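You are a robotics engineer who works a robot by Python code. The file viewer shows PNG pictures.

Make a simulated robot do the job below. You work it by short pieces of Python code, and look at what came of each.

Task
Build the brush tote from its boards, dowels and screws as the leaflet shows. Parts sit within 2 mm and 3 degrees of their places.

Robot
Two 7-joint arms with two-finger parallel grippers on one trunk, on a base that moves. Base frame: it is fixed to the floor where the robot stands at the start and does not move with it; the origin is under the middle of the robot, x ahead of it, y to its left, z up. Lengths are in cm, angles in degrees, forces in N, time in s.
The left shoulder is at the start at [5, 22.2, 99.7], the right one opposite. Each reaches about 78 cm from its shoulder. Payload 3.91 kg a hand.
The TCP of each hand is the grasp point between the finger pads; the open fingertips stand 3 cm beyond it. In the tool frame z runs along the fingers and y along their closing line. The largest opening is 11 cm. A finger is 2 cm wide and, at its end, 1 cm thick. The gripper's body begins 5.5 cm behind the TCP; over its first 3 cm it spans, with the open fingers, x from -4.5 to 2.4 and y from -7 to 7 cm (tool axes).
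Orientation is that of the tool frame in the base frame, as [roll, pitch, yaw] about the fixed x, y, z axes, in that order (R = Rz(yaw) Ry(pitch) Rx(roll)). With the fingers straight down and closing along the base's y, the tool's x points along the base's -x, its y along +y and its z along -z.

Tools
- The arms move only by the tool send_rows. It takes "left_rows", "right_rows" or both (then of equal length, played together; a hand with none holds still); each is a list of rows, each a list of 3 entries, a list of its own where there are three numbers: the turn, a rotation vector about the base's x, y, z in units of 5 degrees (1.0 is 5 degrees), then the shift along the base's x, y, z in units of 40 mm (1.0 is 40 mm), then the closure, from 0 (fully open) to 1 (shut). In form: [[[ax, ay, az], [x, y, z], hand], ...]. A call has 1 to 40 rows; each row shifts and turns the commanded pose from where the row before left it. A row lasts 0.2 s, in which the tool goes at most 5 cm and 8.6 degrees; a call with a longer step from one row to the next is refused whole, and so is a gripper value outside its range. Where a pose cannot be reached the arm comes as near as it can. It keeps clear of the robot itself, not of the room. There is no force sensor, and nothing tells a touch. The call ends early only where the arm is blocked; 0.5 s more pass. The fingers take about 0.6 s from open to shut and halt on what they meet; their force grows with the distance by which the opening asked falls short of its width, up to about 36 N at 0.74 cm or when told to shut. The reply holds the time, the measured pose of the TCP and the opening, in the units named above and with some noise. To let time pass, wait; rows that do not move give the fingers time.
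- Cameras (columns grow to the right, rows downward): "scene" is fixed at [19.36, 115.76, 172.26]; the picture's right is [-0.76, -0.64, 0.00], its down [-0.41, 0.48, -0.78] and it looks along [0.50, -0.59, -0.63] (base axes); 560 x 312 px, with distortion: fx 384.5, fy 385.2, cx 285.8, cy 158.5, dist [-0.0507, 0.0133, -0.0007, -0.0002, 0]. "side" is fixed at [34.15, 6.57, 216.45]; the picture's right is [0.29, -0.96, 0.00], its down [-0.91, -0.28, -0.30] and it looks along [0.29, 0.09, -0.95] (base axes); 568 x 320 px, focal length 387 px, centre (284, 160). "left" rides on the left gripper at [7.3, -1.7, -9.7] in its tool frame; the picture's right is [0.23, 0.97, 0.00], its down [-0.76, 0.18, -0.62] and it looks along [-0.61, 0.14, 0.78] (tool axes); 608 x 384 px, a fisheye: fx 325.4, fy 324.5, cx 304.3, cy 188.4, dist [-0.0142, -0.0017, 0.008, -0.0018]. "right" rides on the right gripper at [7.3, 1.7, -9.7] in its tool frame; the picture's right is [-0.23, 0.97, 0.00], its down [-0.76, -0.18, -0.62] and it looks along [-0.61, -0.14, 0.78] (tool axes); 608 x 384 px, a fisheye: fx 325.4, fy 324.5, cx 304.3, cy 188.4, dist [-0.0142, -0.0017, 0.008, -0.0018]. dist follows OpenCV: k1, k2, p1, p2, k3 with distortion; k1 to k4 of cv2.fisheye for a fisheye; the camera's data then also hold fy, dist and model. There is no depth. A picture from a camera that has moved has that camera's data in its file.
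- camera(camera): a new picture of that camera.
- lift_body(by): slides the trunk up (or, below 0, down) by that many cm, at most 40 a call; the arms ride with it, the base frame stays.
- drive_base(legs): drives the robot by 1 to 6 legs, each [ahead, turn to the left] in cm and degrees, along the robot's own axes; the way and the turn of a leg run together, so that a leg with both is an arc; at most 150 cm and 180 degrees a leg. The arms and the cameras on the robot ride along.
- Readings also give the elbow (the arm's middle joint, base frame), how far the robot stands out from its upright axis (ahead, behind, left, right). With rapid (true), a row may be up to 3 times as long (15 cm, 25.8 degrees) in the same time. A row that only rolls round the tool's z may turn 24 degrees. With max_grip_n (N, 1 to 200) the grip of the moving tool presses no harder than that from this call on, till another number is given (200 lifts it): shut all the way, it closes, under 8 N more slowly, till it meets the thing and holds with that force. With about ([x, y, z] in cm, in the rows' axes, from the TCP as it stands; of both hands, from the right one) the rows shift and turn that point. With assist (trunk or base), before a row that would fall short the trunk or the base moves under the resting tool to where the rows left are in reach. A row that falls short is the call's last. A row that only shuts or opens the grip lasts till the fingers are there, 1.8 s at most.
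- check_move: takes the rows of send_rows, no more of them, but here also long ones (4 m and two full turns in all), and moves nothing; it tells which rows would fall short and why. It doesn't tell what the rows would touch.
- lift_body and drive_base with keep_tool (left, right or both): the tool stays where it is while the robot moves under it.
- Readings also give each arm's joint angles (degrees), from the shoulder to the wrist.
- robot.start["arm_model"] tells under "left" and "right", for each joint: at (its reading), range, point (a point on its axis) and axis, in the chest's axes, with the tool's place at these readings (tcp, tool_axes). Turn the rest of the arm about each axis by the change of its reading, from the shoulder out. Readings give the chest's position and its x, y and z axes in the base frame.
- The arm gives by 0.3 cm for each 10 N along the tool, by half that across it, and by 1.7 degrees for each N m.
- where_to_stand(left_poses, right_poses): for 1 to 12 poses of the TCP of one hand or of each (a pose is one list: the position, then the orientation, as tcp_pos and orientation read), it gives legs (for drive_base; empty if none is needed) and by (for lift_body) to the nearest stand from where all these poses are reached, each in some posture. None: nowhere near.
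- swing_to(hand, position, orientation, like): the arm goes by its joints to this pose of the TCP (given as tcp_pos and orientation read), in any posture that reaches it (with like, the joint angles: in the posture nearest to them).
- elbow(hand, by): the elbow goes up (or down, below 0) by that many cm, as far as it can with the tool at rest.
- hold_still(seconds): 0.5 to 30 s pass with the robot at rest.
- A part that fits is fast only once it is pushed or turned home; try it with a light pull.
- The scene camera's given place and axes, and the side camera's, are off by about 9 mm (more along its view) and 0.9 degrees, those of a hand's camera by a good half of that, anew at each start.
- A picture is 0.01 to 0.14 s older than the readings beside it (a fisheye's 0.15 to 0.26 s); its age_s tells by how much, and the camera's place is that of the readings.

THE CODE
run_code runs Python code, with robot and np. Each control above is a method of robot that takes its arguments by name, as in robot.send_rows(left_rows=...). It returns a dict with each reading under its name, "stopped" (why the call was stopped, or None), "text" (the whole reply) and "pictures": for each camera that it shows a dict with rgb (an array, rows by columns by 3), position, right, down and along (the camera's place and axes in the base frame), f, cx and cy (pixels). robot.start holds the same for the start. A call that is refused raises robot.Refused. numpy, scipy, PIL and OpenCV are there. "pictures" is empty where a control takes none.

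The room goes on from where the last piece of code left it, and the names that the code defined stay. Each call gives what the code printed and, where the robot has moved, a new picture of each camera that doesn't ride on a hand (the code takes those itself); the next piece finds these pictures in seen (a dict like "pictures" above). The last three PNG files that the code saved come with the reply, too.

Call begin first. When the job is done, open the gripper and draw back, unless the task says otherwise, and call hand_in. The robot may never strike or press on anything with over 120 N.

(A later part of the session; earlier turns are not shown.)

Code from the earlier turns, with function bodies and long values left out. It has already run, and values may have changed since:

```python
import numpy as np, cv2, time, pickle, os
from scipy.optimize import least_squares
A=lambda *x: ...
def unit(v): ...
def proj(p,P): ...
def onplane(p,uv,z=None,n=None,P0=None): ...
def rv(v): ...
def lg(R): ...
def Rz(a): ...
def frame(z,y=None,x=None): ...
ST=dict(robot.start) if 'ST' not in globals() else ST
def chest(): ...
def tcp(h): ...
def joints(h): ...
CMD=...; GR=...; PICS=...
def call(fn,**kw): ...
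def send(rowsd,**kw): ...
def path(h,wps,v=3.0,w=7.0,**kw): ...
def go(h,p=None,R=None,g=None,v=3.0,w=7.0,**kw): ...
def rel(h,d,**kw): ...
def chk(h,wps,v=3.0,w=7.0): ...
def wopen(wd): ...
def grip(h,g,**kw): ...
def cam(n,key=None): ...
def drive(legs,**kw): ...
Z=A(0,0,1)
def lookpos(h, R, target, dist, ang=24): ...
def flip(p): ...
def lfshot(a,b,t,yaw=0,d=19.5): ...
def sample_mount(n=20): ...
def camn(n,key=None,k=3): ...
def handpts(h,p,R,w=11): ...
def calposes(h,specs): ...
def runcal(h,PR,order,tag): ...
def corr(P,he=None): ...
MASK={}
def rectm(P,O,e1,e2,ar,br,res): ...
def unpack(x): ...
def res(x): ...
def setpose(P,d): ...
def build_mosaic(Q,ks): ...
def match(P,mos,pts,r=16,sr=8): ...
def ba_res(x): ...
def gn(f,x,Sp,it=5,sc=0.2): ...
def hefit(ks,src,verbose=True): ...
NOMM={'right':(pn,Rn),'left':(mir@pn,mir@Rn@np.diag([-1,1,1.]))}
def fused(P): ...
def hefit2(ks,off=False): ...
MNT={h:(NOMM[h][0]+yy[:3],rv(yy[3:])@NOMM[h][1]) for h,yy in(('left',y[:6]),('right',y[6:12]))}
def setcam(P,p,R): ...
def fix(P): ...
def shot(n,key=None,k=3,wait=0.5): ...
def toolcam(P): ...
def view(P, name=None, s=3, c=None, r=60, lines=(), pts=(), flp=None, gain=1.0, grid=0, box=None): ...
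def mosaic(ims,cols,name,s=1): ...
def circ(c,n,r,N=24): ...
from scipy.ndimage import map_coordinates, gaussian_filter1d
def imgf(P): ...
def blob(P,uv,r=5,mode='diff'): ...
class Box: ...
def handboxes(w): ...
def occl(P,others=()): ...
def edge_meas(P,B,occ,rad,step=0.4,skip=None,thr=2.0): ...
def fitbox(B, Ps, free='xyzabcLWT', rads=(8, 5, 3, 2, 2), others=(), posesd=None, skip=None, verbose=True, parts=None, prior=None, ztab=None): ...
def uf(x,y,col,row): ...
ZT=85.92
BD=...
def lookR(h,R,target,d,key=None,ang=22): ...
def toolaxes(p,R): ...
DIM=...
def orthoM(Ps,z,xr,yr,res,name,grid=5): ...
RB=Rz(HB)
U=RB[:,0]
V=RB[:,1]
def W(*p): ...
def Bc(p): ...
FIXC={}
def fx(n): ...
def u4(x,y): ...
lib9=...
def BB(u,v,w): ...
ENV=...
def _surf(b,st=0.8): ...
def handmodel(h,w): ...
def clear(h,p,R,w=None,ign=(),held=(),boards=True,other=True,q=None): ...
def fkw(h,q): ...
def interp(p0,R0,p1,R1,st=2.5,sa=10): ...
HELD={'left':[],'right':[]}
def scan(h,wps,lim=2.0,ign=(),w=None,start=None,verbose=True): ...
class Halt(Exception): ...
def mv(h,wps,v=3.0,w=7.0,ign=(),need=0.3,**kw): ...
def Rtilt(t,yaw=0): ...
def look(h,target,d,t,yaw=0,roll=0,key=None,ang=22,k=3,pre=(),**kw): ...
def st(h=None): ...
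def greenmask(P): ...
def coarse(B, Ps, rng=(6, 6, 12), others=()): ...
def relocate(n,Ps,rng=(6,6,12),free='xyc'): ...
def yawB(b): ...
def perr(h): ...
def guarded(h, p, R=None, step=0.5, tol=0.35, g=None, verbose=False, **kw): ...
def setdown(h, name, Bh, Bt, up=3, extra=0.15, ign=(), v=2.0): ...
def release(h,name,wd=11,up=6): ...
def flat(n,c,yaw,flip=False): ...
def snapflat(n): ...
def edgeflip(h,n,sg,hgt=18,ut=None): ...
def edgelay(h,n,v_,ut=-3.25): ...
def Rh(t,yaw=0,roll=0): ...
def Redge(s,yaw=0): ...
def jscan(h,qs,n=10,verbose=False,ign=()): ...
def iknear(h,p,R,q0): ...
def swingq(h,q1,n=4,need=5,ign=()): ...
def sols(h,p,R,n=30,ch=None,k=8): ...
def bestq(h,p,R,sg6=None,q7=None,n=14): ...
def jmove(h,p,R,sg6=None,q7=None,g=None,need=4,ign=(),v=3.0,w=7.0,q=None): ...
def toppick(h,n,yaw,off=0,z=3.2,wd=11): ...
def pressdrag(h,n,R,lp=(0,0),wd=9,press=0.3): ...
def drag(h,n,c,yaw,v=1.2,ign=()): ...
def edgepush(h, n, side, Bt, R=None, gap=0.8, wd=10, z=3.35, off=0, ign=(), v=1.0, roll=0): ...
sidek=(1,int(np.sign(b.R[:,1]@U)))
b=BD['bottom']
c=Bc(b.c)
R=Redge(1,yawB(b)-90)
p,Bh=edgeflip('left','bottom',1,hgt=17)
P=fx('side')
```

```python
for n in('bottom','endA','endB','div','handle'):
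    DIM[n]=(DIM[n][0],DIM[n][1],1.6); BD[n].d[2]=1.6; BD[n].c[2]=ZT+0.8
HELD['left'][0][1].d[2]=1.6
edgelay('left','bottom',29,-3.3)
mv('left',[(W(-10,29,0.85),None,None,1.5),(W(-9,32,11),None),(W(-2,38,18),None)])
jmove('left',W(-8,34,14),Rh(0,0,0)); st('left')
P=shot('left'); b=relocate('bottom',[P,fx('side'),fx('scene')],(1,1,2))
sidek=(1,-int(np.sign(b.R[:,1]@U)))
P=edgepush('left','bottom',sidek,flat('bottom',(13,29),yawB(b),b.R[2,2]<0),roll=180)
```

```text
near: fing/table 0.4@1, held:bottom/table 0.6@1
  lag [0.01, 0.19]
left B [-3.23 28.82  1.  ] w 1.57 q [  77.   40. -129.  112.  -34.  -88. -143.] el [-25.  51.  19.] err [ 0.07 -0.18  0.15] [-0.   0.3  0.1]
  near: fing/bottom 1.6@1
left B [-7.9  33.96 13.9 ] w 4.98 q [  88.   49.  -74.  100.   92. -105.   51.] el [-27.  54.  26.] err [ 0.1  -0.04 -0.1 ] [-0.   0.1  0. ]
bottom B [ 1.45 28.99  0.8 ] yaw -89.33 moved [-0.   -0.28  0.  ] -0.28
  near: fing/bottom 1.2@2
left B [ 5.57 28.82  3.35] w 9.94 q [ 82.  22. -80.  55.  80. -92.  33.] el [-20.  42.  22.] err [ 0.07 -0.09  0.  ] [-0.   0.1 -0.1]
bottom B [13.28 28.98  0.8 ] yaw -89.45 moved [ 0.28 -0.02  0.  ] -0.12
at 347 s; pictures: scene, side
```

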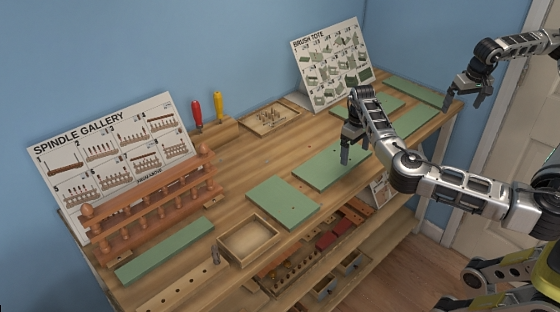

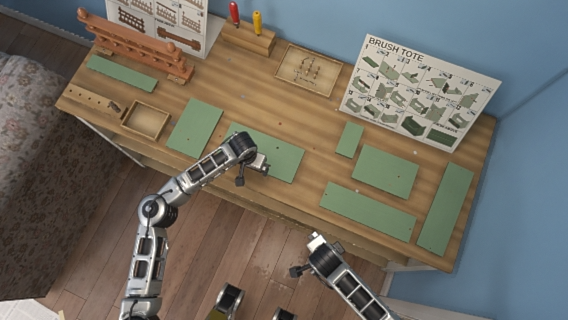

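```python
mv('left',[(W(-6,48,20),Rh(10,0,0))])
mv('right',[(W(-10,0,20),Rh(0,-40))])
drive([[22,0]]); print(Bc(chest()[0]))
def lookq(h,target,d,t,yaw=0,roll=0,key=None,ang=22,k=3,need=2.5,**kw):
    R=Rh(t,yaw,roll); p=lookpos(h,R,target,d,ang)
    try:
        try: mv(h,[(p,R)],need=need,**kw)
        except Halt: jmove(h,p,R,need=need,**kw)
    except Halt as e: print('skip',key,str(e)[:100]); return None
    return shot(h,key,k)
CK=[]
c=BD['bottom'].c
for i,(dv,d,t,yaw,roll) in enumerate([(0,33,0,0,0),(-5,22,-10,0,0),(0,30,0,0,90),(0,30,10,0,-60),(0,30,0,0,-90),(0,28,25,-90,0),(0,28,15,0,-170),(0,28,40,-70,-180),(0,28,30,0,0),(-5,22,0,-90,0)]):
    if lookq('left',c+V*dv,d,t,yaw,roll,'kl%d'%i): CK.append('kl%d'%i); print(i,joints('left').round(0))
jmove('left',W(12,58,22),Rh(15,0,0))
mosaic([flip(PICS[k]) for k in CK],3,'a')
```

```text
base [25.6, 13.93, -6.4] [50.4, 29.3, 54.6, 41.8]
[-30.92  10.67  25.21]
0 [ 108.   44.  -82.  107.  109. -106.   68.]
1 [  94.   32.  -88.   89.  102. -100.   59.]
2 [  99.   50.  -78.  103.  100. -107.  -35.]
3 [106.  43. -86. 115.  97. -96. 132.]
4 [ 104.   36.  -87.   93.  102. -100.  150.]
5 [ 86.  68. -75.  99. 112. -88. -57.]
6 [  95.   50.  -77.  115.   86.  -98. -126.]
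7 [ 83.  78. -75. 109. 117. -68. 138.]
skip kl8 no ik
9 [ 89.  39. -81. 103.  91. -98. -26.]
at 400 s; pictures: scene, side, a.png
```

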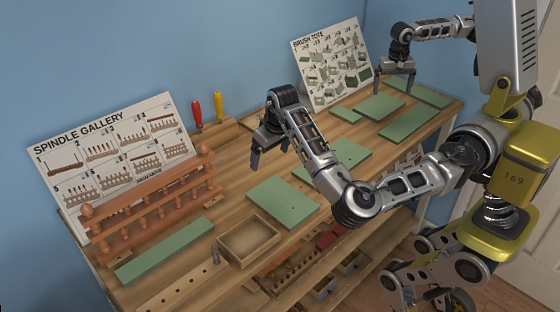

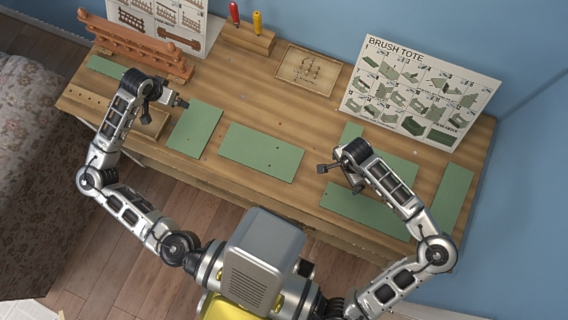

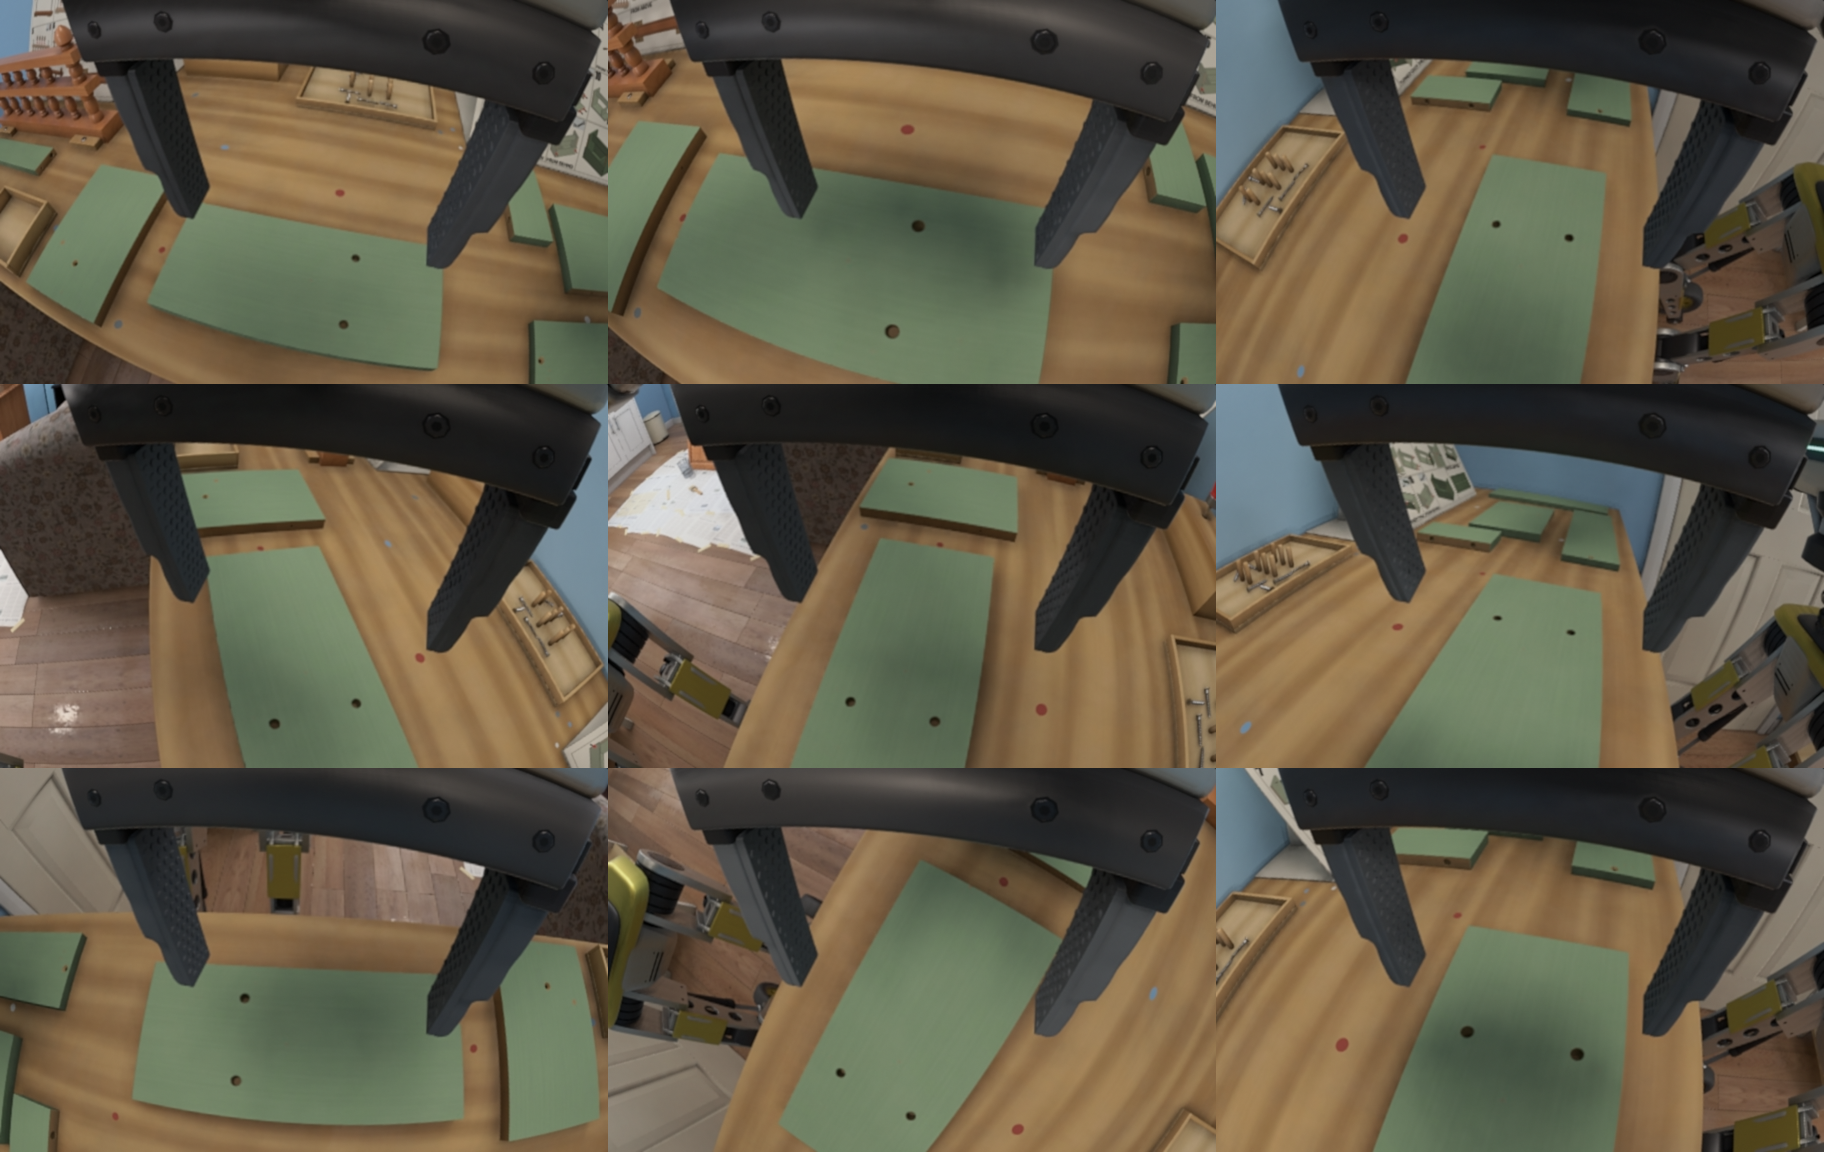

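```python
jmove('right',W(12,6,20),Rh(10,0,0),sg6=-1); st('right')
for i,(dv,d,t,yaw,roll) in enumerate([(-2,33,5,0,0),(-5,22,-5,0,0),(-3,30,10,60,0),(-3,28,25,80,0),(-5,22,0,90,0),(-3,28,15,40,-130),(-3,28,35,60,-180),(-3,30,10,30,120),(-5,24,10,30,60),(-3,28,30,20,0)]):
    if lookq('right',c+V*dv,d,t,yaw,roll,'kr%d'%i): CK.append('kr%d'%i); print(i,joints('right').round(0),Bc(ST['right_elbow']).round(0))
jmove('right',W(12,2,20),Rh(15,0,0))
mosaic([flip(PICS[k]) for k in CK if k[1]=='r'],3,'a')
```

```text
right B [12.24  5.85 20.09] w 10.96 q [ 138.   15. -124.   98.  126.  -67.   64.] el [ -6. -18.  47.] err [ 0.24 -0.15  0.09] [ 0.   0.5 -0.1]
0 [115. -21. -91.  59. 110. -93.  80.] [-2.  1. 37.]
1 [101. -18. -98.  49. 109. -91.  65.] [ 1. -1. 31.]
2 [107.   2. -88.  86. 102. -84.  24.] [  2. -11.  35.]
3 [ 95.  18. -86.  99.  95. -70.   1.] [  2. -19.  29.]
4 [100. -12. -94.  62. 101. -90. -18.] [ 3. -4. 31.]
5 [103.   0. -88.  81.  92. -83. -89.] [  3. -10.  33.]
6 [  98.   17.  -88.  105.   81.  -62. -148.] [  2. -19.  30.]
7 [102. -18. -80.  57.  89. -94. 165.] [ 1. -0. 32.]
8 [ 97.  -8. -86.  76.  88. -89. 114.] [ 3. -5. 29.]
9 [104.  -5. -91. 108.  73. -85.  94.] [ 2. -7. 33.]
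at 448 s; pictures: scene, side, a.png
```

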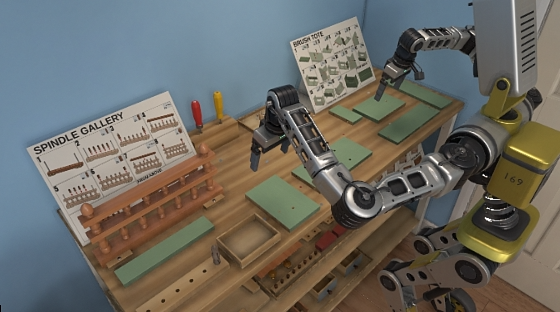

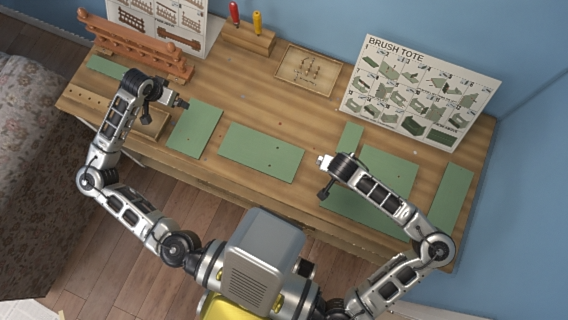

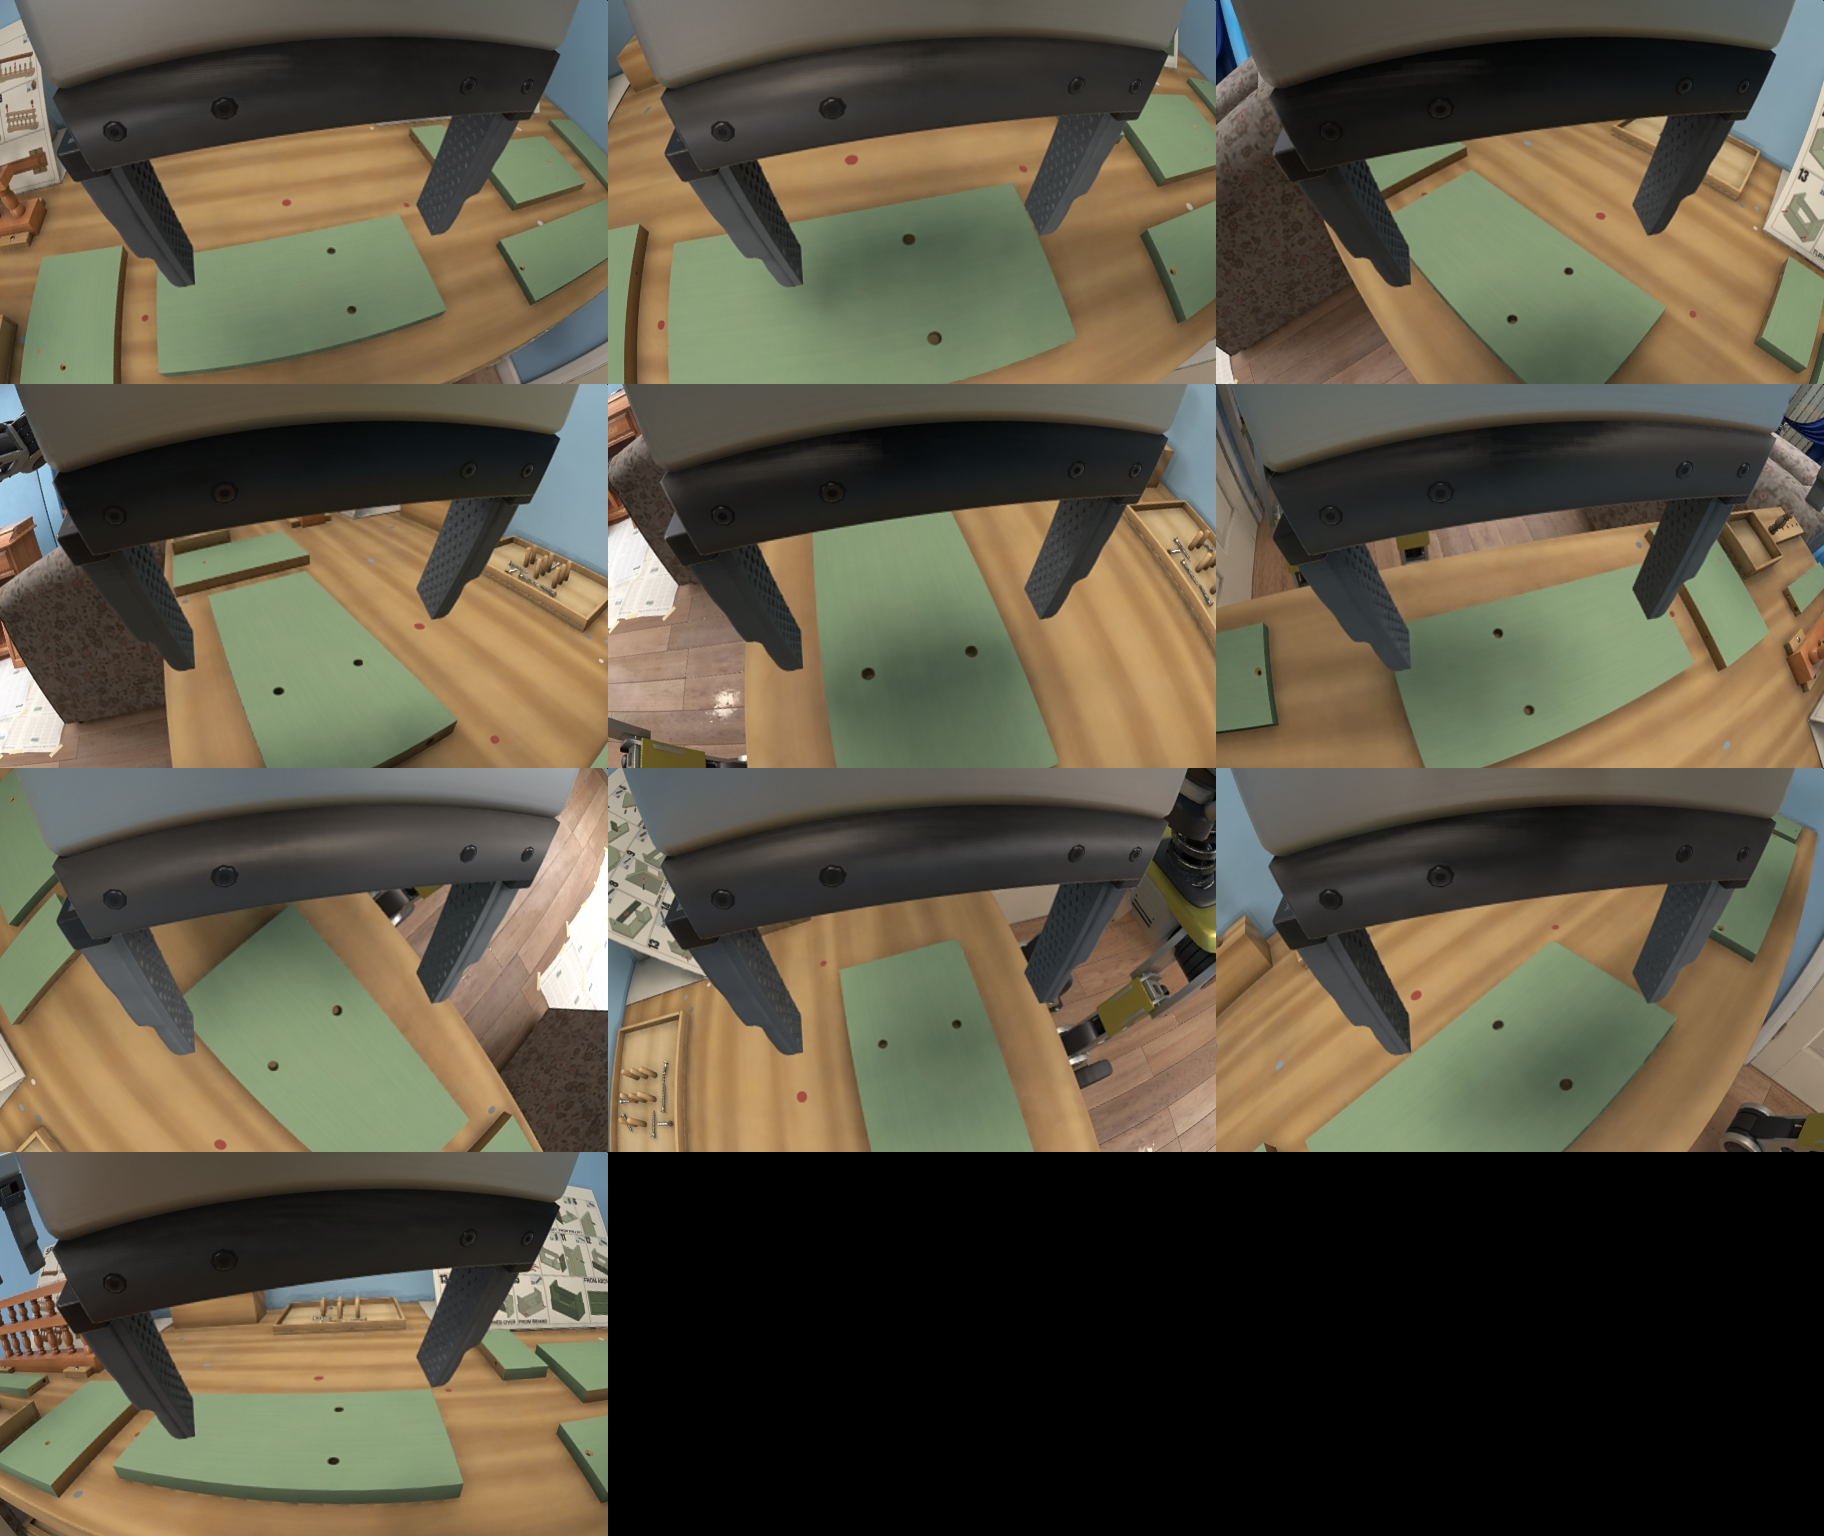

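```python
lib13=r'''
def circ_meas(P,c,n,r,rad=2.5,N=28,occ=(),chan=None,thr=1.5):
    im=imgf(P); X=circ(c,n,r,N)[:-1]; uv=proj(P,X); tg=np.roll(uv,-1,0)-np.roll(uv,1,0); tg/=np.linalg.norm(tg,axis=1)[:,None]; nr=np.c_[-tg[:,1],tg[:,0]]
    c2=proj(P,c)[0]; nr*=np.sign(((uv-c2)*nr).sum(1))[:,None]
    ok=(uv[:,0]>8)&(uv[:,0]<im.shape[1]-8)&(uv[:,1]>8)&(uv[:,1]<im.shape[0]-8)
    for b in occl(P,occ): ok&=~b.hit(P['position'],X,-0.1 if abs(b.d[0]-2.2)<1e-6 else 0.03)
    s=np.arange(-rad-2,rad+2.01,0.25); q=uv[:,None]+nr[:,None]*s[None,:,None]
    prof=np.stack([map_coordinates(im[...,k],[q[...,1],q[...,0]],order=1,mode='nearest') for k in range(3)],-1)
    if chan is None: gr=np.linalg.norm(gaussian_filter1d(prof,2.0,axis=1,order=1),axis=2)*4
    else: gr=gaussian_filter1d(prof@A(chan),2.0,axis=1,order=1)*4
    g2=np.where(np.abs(s)[None]<=rad,gr,-1e9); j=np.clip(g2.argmax(1),1,len(s)-2); I=np.arange(len(j)); gm,g0,gp=gr[I,j-1],gr[I,j],gr[I,j+1]
    ok&=(g0>thr)&(g0>=gm)&(g0>=gp); off=s[j]+0.125*(gm-gp)/np.minimum(gm-2*g0+gp,-1e-9)
    return np.c_[(X-A(c))/r,uv+nr*off[:,None],nr][ok]
def findhole(P,c,n,r=0.4,chan=None,occ=(),rads=(3,2,1.5),fixr=False,search=0):
    # centre of a round hole in the plane through c with normal n, from one picture
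    c=A(c); n=unit(n); a=unit(np.cross(n,[1,0,0] if abs(n[0])<.9 else [0,1,0])); b=np.cross(n,a)
    if search: c=onplane(P,blob(P,proj(P,c)[0],search,'dark'),n=n,P0=c)[0]
    for rad in rads:
        m=circ_meas(P,c,n,r,rad,occ=occ,chan=chan)
        if len(m)<8: return None
        s=least_squares(lambda x:np.r_[((proj(P,c+a*x[0]+b*x[1]+m[:,:3]*(r+x[2]))-m[:,3:5])*m[:,5:7]).sum(1),x[2]*(300 if fixr else 5)],np.zeros(3),loss='soft_l1',f_scale=0.3)
        c=c+a*s.x[0]+b*s.x[1]; r=r+s.x[2]
    return c,r,len(m),float(np.median(np.abs(s.fun)))
'''
open('lib13.py','w').write(lib13); exec(lib13)
Ps=[PICS[k] for k in CK]
b=fitbox(BD['bottom'],Ps,'xyzcLW',rads=(6,4,2,2),posesd=0.04); BD['bottom']=b; PF=fitbox.P
for k,P in zip(CK,PF):
    out=[]
    for sg in(1,-1):
        r=findhole(P,b.pt((4.9,3.4*sg,-0.8)),Z,search=12,chan=(-.5,1,0))
        out.append(None if r is None else (b.loc(r[0])[:2].round(2),round(r[1],2),r[2],round(r[3],2)))
    print(k,out,((P['tool'][0]-PICS[k]['tool'][0])@P['tool'][1]))
```

```text
Box(c=[71.53 27.49 86.79], rv=[ 121.14 -133.14   -0.  ], d=[28.03 13.01  1.6 ]) n [206, 136, 147, 92, 148, 155, 167, 145, 112, 255, 116, 135, 130, 96, 149, 131, 130, 92, 248] med 0.07 sd [0.02 0.02 0.05 0.03 0.05 0.02]
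kl0 [(array([4.82, 3.52]), np.float64(0.41), 28, 0.03), (array([ 4.84, -3.48]), np.float64(0.38), 28, 0.06)] [-0.01 -0.04 -0.01]
kl1 [(array([4.84, 3.52]), np.float64(0.42), 28, 0.06), (array([ 4.85, -3.5 ]), np.float64(0.41), 28, 0.05)] [ 0.   -0.04  0.03]
kl2 [(array([4.84, 3.5 ]), np.float64(0.38), 28, 0.09), (array([ 4.84, -3.49]), np.float64(0.37), 28, 0.05)] [0.02 0.02 0.11]
kl3 [(array([4.81, 3.55]), np.float64(0.41), 28, 0.06), (array([ 4.82, -3.48]), np.float64(0.4), 28, 0.05)] [0.04 0.05 0.03]
kl4 [(array([4.79, 3.51]), np.float64(0.41), 28, 0.08), (array([ 4.77, -3.49]), np.float64(0.41), 28, 0.05)] [-0.01 -0.01 -0.01]
kl5 [(array([4.78, 3.51]), np.float64(0.37), 28, 0.07), (array([ 4.79, -3.5 ]), np.float64(0.36), 28, 0.07)] [ 0.04 -0.02  0.09]
kl6 [(array([4.82, 3.51]), np.float64(0.4), 28, 0.02), (array([ 4.82, -3.5 ]), np.float64(0.42), 28, 0.06)] [ 0.11 -0.04 -0.03]
kl7 [(array([4.8 , 3.52]), np.float64(0.39), 28, 0.07), (array([ 4.8 , -3.51]), np.float64(0.4), 28, 0.05)] [-0.05 -0.04  0.05]
kl9 [(array([4.82, 3.52]), np.float64(0.41), 28, 0.04), (array([ 4.81, -3.49]), np.float64(0.41), 28, 0.05)] [-0.02 -0.08  0.04]
kr0 [(array([4.83, 3.53]), np.float64(0.42), 28, 0.09), (array([ 4.83, -3.49]), np.float64(0.4), 28, 0.18)] [-0.02  0.   -0.06]
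kr1 [(array([4.82, 3.52]), np.float64(0.43), 28, 0.06), (array([ 4.83, -3.48]), np.float64(0.43), 28, 0.11)] [-0.08  0.02 -0.07]
kr2 [(array([4.78, 3.52]), np.float64(0.41), 28, 0.07), (array([ 4.79, -3.5 ]), np.float64(0.41), 28, 0.08)] [ 0.    0.01 -0.01]
kr3 [(array([4.81, 3.55]), np.float64(0.41), 28, 0.07), (array([ 4.81, -3.48]), np.float64(0.4), 28, 0.1)] [ 0.15 -0.05 -0.04]
kr4 [(array([4.77, 3.53]), np.float64(0.43), 28, 0.07), (array([ 4.77, -3.5 ]), np.float64(0.42), 28, 0.07)] [ 0.01  0.08 -0.05]
kr5 [(array([4.8 , 3.52]), np.float64(0.41), 28, 0.06), (array([ 4.83, -3.5 ]), np.float64(0.42), 28, 0.06)] [-0.    0.11 -0.03]
kr6 [(array([4.82, 3.52]), np.float64(0.42), 28, 0.15), (array([ 4.82, -3.49]), np.float64(0.43), 28, 0.09)] [-0.02  0.02  0.03]
kr7 [(array([4.83, 3.5 ]), np.float64(0.42), 28, 0.1), (array([ 4.82, -3.5 ]), np.float64(0.42), 28, 0.07)] [-0.08  0.11 -0.02]
kr8 [(array([4.82, 3.52]), np.float64(0.42), 28, 0.1), (array([ 4.83, -3.49]), np.float64(0.41), 28, 0.13)] [0.01 0.01 0.  ]
kr9 [(array([4.84, 3.55]), np.float64(0.42), 28, 0.08), (array([ 4.85, -3.43]), np.float64(0.4), 28, 0.13)] [-0.01  0.01 -0.04]
at 448 s; pictures: none, as the robot has not moved
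```

```python
for h in('left','right'):
    D=np.array([np.r_[(P['tool'][0]-PICS[k]['tool'][0])@P['tool'][1],lg(PICS[k]['tool'][1].T@P['tool'][1])] for k,P in zip(CK,PF) if P['name']==h]); m=D.mean(0); print(h,m.round(3))
    pm,Rm=MNT[h]; MNT[h]=(rv(m[3:]*.7)@pm+m[:3]*.8,rv(m[3:]*.7)@Rm)
for k,P in PICS.items():
    if 'R0' in P: PICS[k]=fix(P)
ZT=86.0; OB_=A(55.45,0,ZT); exec(lib9)
for n in BD: BD[n].c[2]=ZT+BD[n].d[2]/2
BD['bottom'].d=A(28,13,1.6); BD['bottom']=fitbox(BD['bottom'],[PICS[k] for k in CK],'xyc',rads=(2,),posesd=0.04)
BD['endA']=fitbox(BD['endA'],[PICS[k] for k in CK],'xycLW',rads=(3,2),posesd=0.04,others=[BD['bottom']]); BD['endA'].d=A(20,13,1.6)
BD['div']=fitbox(BD['div'],[PICS[k] for k in CK+['b6','b7','b8']],'xycLW',rads=(3,2),posesd=0.04,others=[BD['bottom']])
pickle.dump(dict(MNT=MNT,NOMM=NOMM,MASK=MASK,FIXC=FIXC),open('cal.pkl','wb'))
R=Rh(58,0,180); print(chk('left',[(W(35,40,12),R,None)])); L=sols('left',W(42,36.8,3.4),R)
```

```text
left [ 0.01 -0.02  0.03  0.01 -0.02  0.01]
right [-0.    0.03 -0.03 -0.01 -0.01  0.01]
Box(c=[71.52 27.5  86.8 ], rv=[ 121.13 -133.15   -0.  ], d=[28.  13.   1.6]) n [198, 135, 146, 91, 146, 153, 165, 143, 110, 252, 116, 134, 122, 95, 147, 128, 129, 91, 245] med 0.07 sd [0.02 0.02 0.03]
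Box(c=[73.15 52.92 86.8 ], rv=[ 0.    0.   -6.01], d=[20.08 13.09  1.6 ]) n [148, 146, 0, 146, 146, 0, 157, 4, 0, 136, 78, 47, 143, 0, 119, 45, 0, 3, 162] med 0.08 sd [0.03 0.03 0.06 0.03 0.02]
Box(c=[85.05 -0.89 86.8 ], rv=[ 0.    0.   -5.39], d=[12.56  6.36  1.6 ]) n [55, 52, 106, 0, 0, 128, 36, 0, 55, 28, 0, 118, 0, 0, 0, 60, 0, 0, 94, 105, 64, 121] med 0.15 sd [0.03 0.03 0.08 0.02 0.01]
every row is in reach
   38 [  70.   32.  -75.   58.   36.  -35. -134.] [-1. 47. 17.]
   26 [  87.   31. -112.   58. -137.   26.   70.] [ 1. 47. 23.]
   25 [  83.   32. -103.   58. -138.   28.   63.] [ 0. 47. 22.]
   20 [  58.   26.  -45.   58.   26.  -42. -152.] [-2. 45. 12.]
   16 [  56.   24.  -40.   58.   24.  -43. -155.] [-2. 44. 11.]
   6 [  52.   18.  -25.   58.   18.  -46. -165.] [-2. 41.  9.]
   5 [ 58. -17.  47.  58. -17. -47. 143.] [-1. 25. 11.]
   5 [ 59. -18.  50.  58. -18. -46. 141.] [-0. 25. 12.]
at 448 s; pictures: scene, side
```

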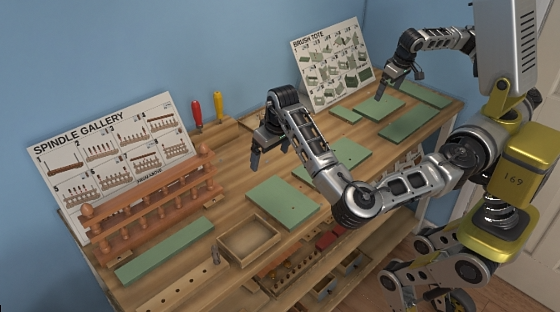

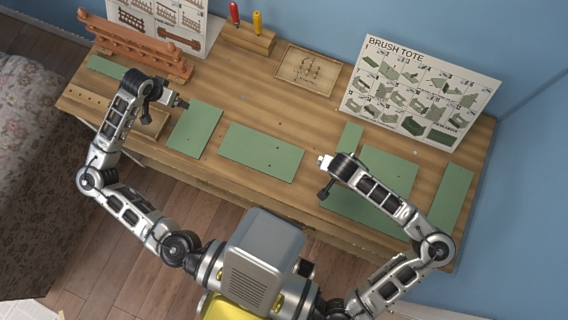

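```python
R=Rh(52,0,180)
jmove('left',W(36,37,10),R,g=wopen(4)); st('left')
P=shot('left','tr4')
TB=Box(W(49.5,25.8,0.8),RB,(15.4,22.4,1.6))
Ps=[PICS[k] for k in('tray1','tray2','tray3','tr4','kl4','kr7')]
TB=fitbox(TB,Ps,'xycLWT',rads=(4,3,2),posesd=0.04,ztab=ZT); print(Bc(TB.c),yawB(TB))
view(P,'a',3,lines=TB.lines(P),box=(60,0,560,320),grid=20)
```

```text
left B [36.27 37.3  10.09] w 4.08 q [  86.   45.  -92.   80.   49.  -46. -126.] el [-3. 52. 24.] err [0.27 0.3  0.09] [-0.2  0.1  0. ]
Box(c=[106.96  20.46  86.86], rv=[ 0.    0.   -5.87], d=[15.02 21.58  1.72]) n [187, 138, 178, 166, 78, 111] med 0.11 sd [0.05 0.04 0.09 0.04 0.04 0.01]
[49.16 25.6   0.86] -0.015780881669794734
at 456 s; pictures: scene, side, a.png
```

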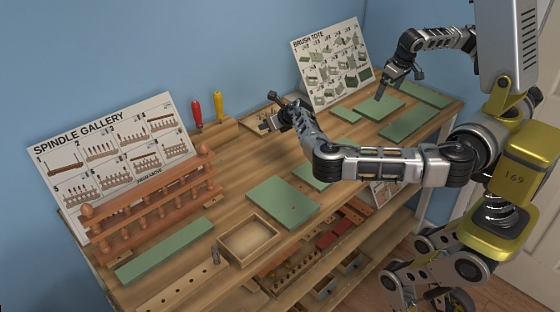

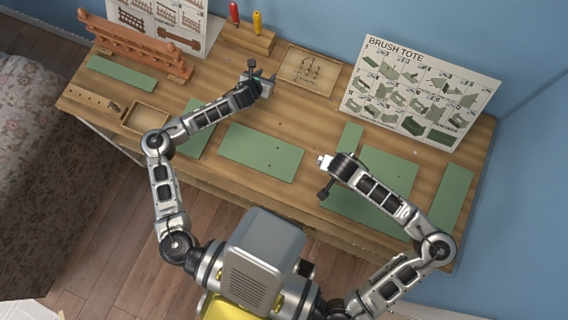

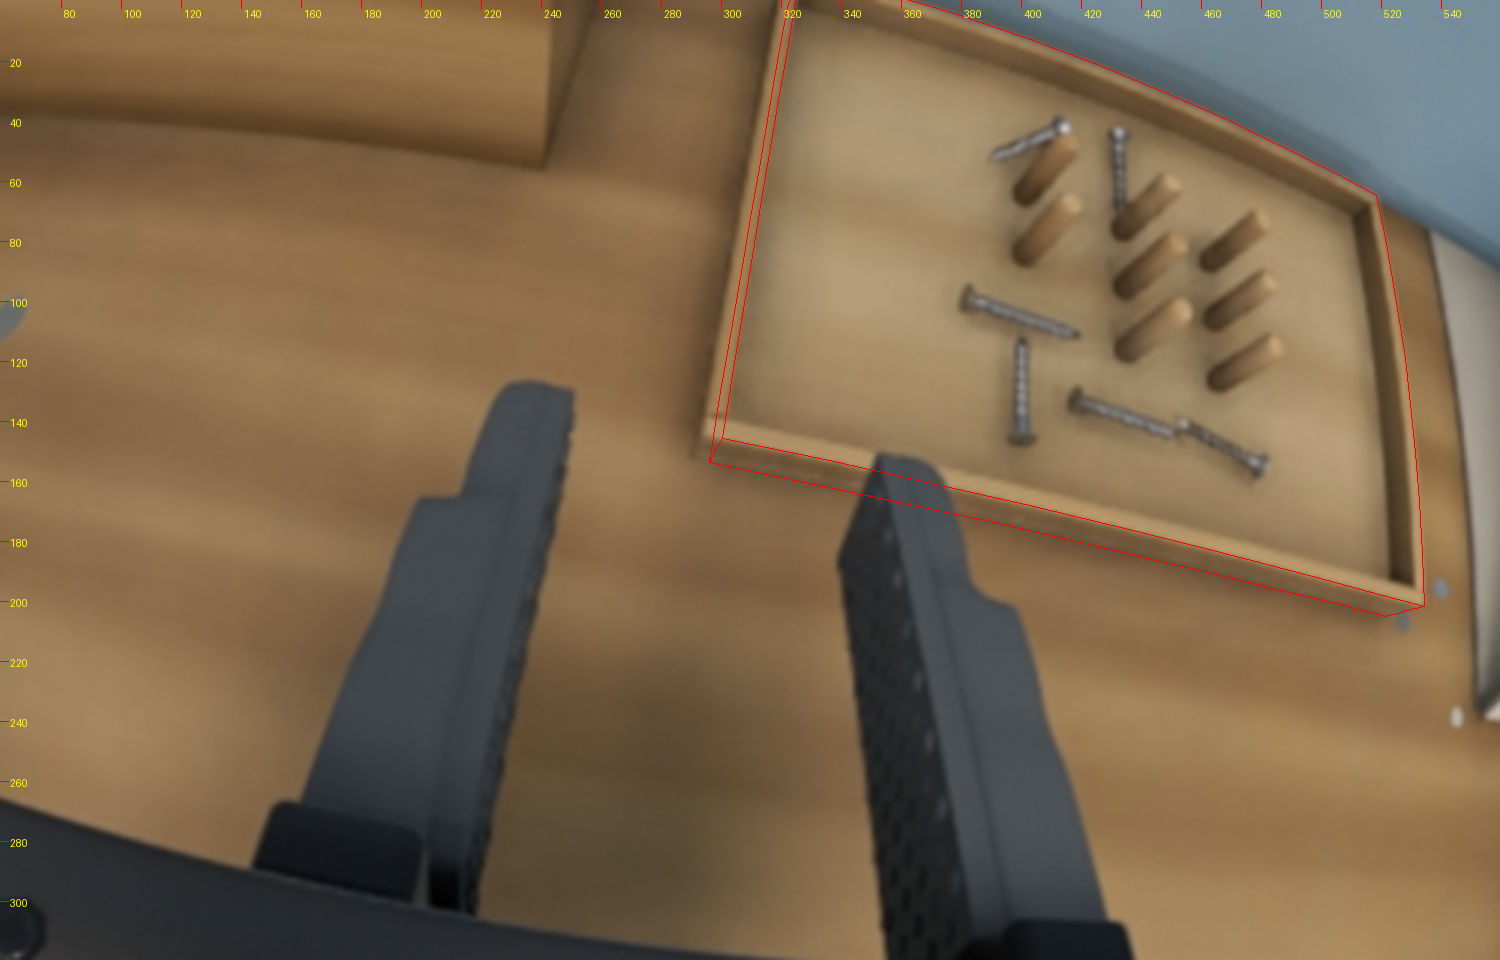

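```python
print(Bc(onplane(P,[(293.5,144),(299,139.5),(305,80),(310,80)],ZT+1.7)))
pg=W(45,36.65,0.85)-R@A(-1,0,3)
mv('left',[(pg+A(0,0,2.5),R,wopen(2.2))],v=1.5); 
print(guarded('left',pg,step=0.5,verbose=True)); st('left')
P=shot('left'); view(P,'a',4,box=(160,20,500,280),grid=20,lines=[[W(42,36.65,1.7),W(52,36.65,1.7)]],pts=[P['tool'][0]+P['tool'][1]@A(0,0,3)])
```

```text
[[41.67 36.84  1.7 ]
 [42.06 36.54  1.7 ]
 [46.6  36.81  1.7 ]
 [46.7  36.46  1.7 ]]
  near: fing/tray 1.7@0
  lag [0.16, 0.13, 0.19, 0.15, 0.25]
True
left B [43.51 36.98  3.62] w 2.27 q [  80.   27.  -92.   46.   58.  -32. -142.] el [ 1. 44. 21.] err [0.26 0.33 0.14] [-0.2  0.1  0. ]
at 460 s; pictures: scene, side, a.png
```

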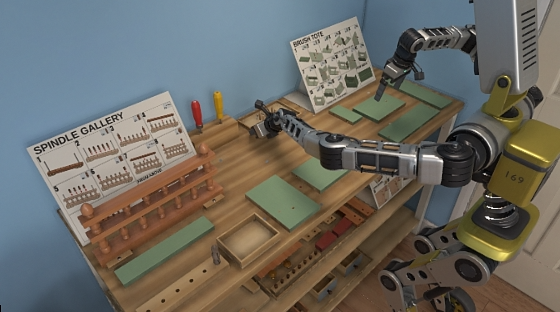

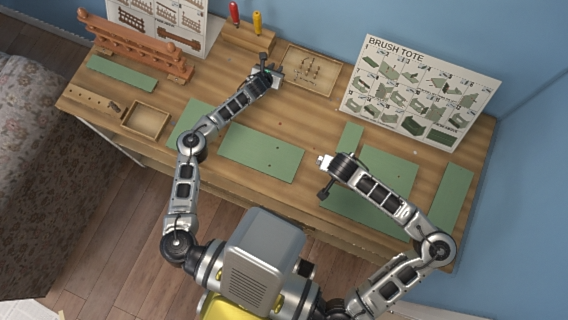

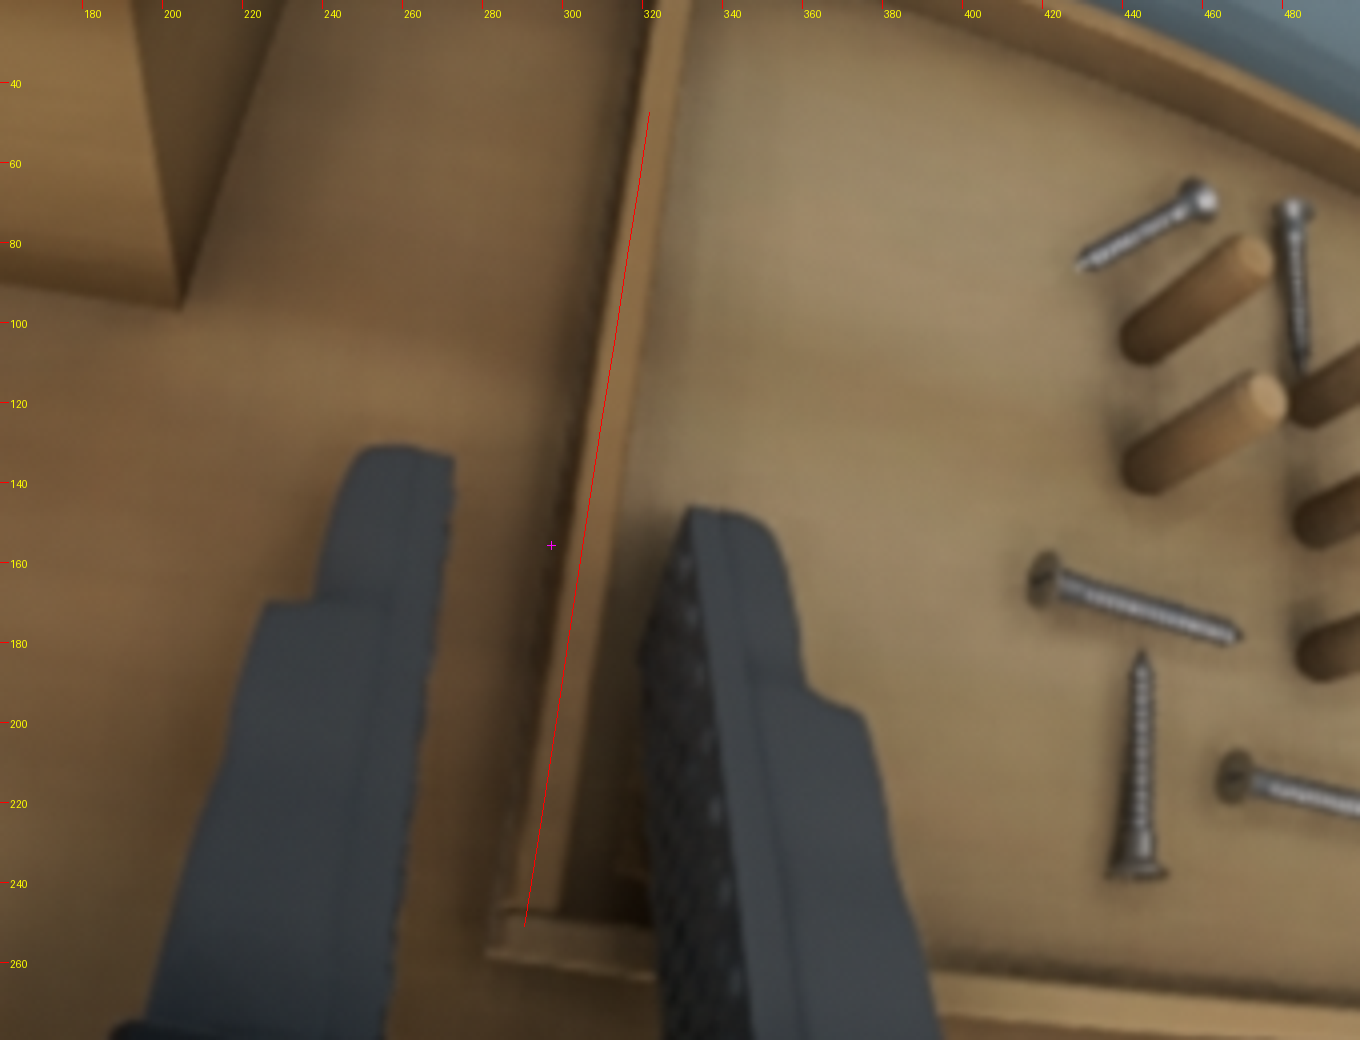

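```python
lib14=r'''
def pose(h,wait=0):
    if wait: call('hold_still',seconds=wait)
    return fix(cam(h))['tool']
def resync(h,wait=0.5): CMD[h]=pose(h,wait)
def trim(h,p=None,R=None,n=2,tol=0.05):
    p=CMD[h][0] if p is None else A(p); R=CMD[h][1] if R is None else R
    for i in range(n):
        resync(h); e=np.linalg.norm(CMD[h][0]-p); ea=np.linalg.norm(lg(CMD[h][1]@R.T))
        if e<tol and ea<0.15: break
        go(h,p,R,v=1.0)
'''
open('lib14.py','w').write(lib14); exec(lib14)
trim('left',W(45,36.6,0.8)-R@A(-1,0,3),R); st('left')
for wd in(1.6,1.1,0.75):
    grip('left',wopen(wd)); print(ST['left_grip_width'])
grip('left',1.0,max_grip_n=7); print(ST['left_grip_width']); grip('left',1.0,max_grip_n=20); print(ST['left_grip_width'])
P0=shot('left')
print(guarded('left',CMD['left'][0]-U*1.0,step=0.2,tol=0.2,verbose=True)); st('left')
P=shot('left'); mosaic([view(q,None,2.5,box=(160,0,560,290)) for q in(P0,P)],2,'a')
```

```text
left B [43.12 36.55  3.48] w 2.27 q [  80.   28.  -92.   48.   56.  -32. -140.] el [ 1. 45. 21.] err [-0.13 -0.05  0.05] [ 0.1 -0.1 -0.4]
1.55
1.18
0.71
0.44
0.47
  lag [0.08, -0.02, 0.06, 0.02, 0.1]
True
left B [42.24 36.6   3.48] w 0.46 q [  80.   30.  -92.   53.   53.  -34. -136.] el [ 1. 46. 21.] err [-0.01 -0.    0.05] [ 0.2 -0.1 -0.1]
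at 469 s; pictures: scene, side, a.png
```

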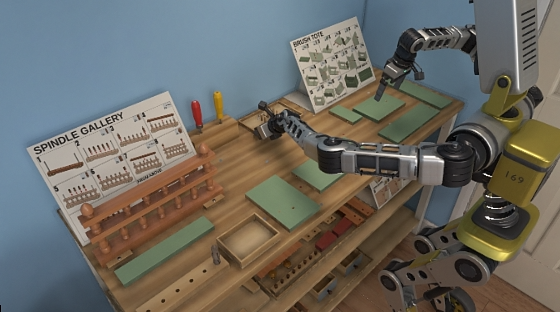

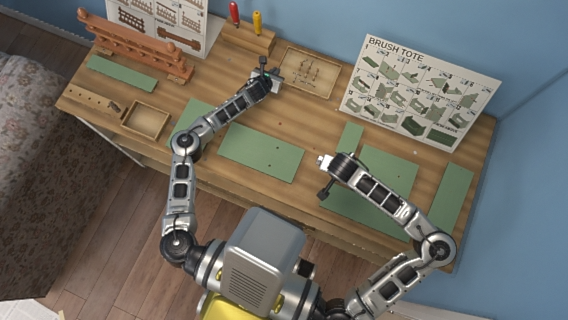

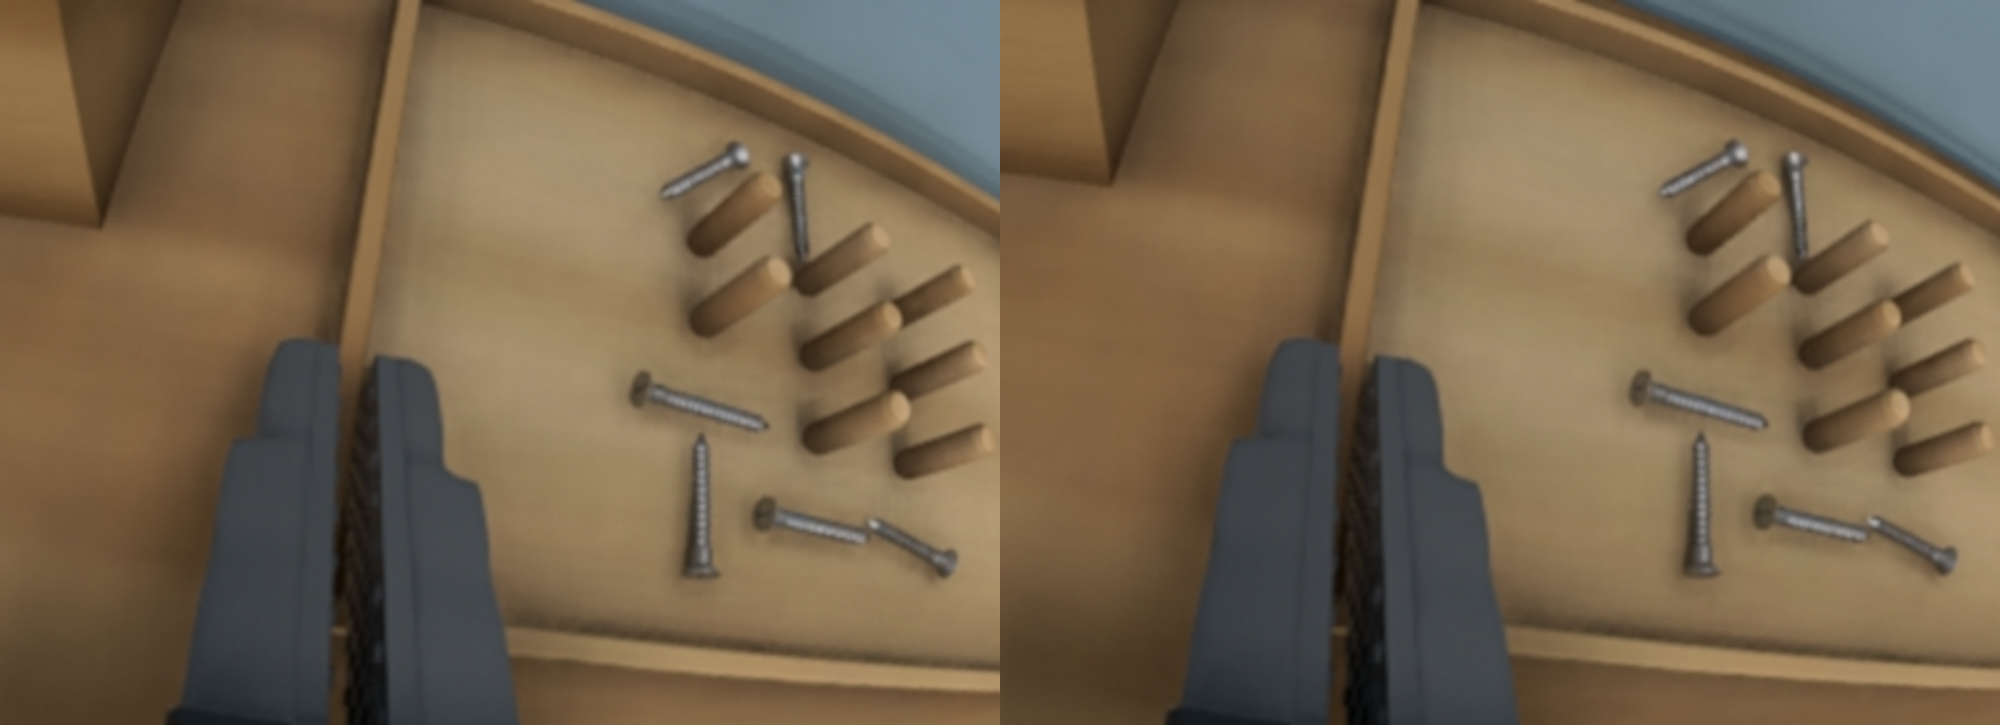

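```python
TRAY0=Box(W(49.15,25.7,0.85),RB,(15.0,22.2,1.7)); del ENV['tray'],ENV['dowels']
def smooth(h,p,R=None,vmax=0.7,wmax=3,**kw):
    p0,R0=CMD[h]; R=R0 if R is None else R; d=A(p)-p0; r=lg(R@R0.T); n=int(max(3,np.ceil(max(np.linalg.norm(d)/vmax,np.linalg.norm(r)/wmax)*1.57)))
    s=np.diff((1-np.cos(np.linspace(0,np.pi,n+1)))/2)
    rows=[[[float(a) for a in r*x/5],[float(a) for a in d*x/4],GR[h]] for x in s]; assert n<=40,n
    return send({h:rows},**kw)
p0=CMD['left'][0]
wps=[(p0-U*16.5,R,None),(p0-U*16.5+V*19,R,None)]
print(chk('left',wps),scan('left',wps))
smooth('left',p0-U*8); P=shot('left'); im1=view(P,None,2.5,box=(160,0,560,290))
smooth('left',p0-U*16.5); P=shot('left'); im2=view(P,None,2.5,box=(160,0,560,290)); mosaic([im1,im2],2,'a'); st('left')
```

```text
near: fing/table 0.9@0, body/endA 1.7@1, body/bottom 1.7@0
every row is in reach 0.8615661475325562
left B [25.68 36.69  3.33] w 0.46 q [  75.   58.  -92.  107.   28.  -52. -107.] el [-9. 57. 21.] err [-0.07  0.09 -0.1 ] [ 0.3 -0.1 -0.2]
at 478 s; pictures: scene, side, a.png
```

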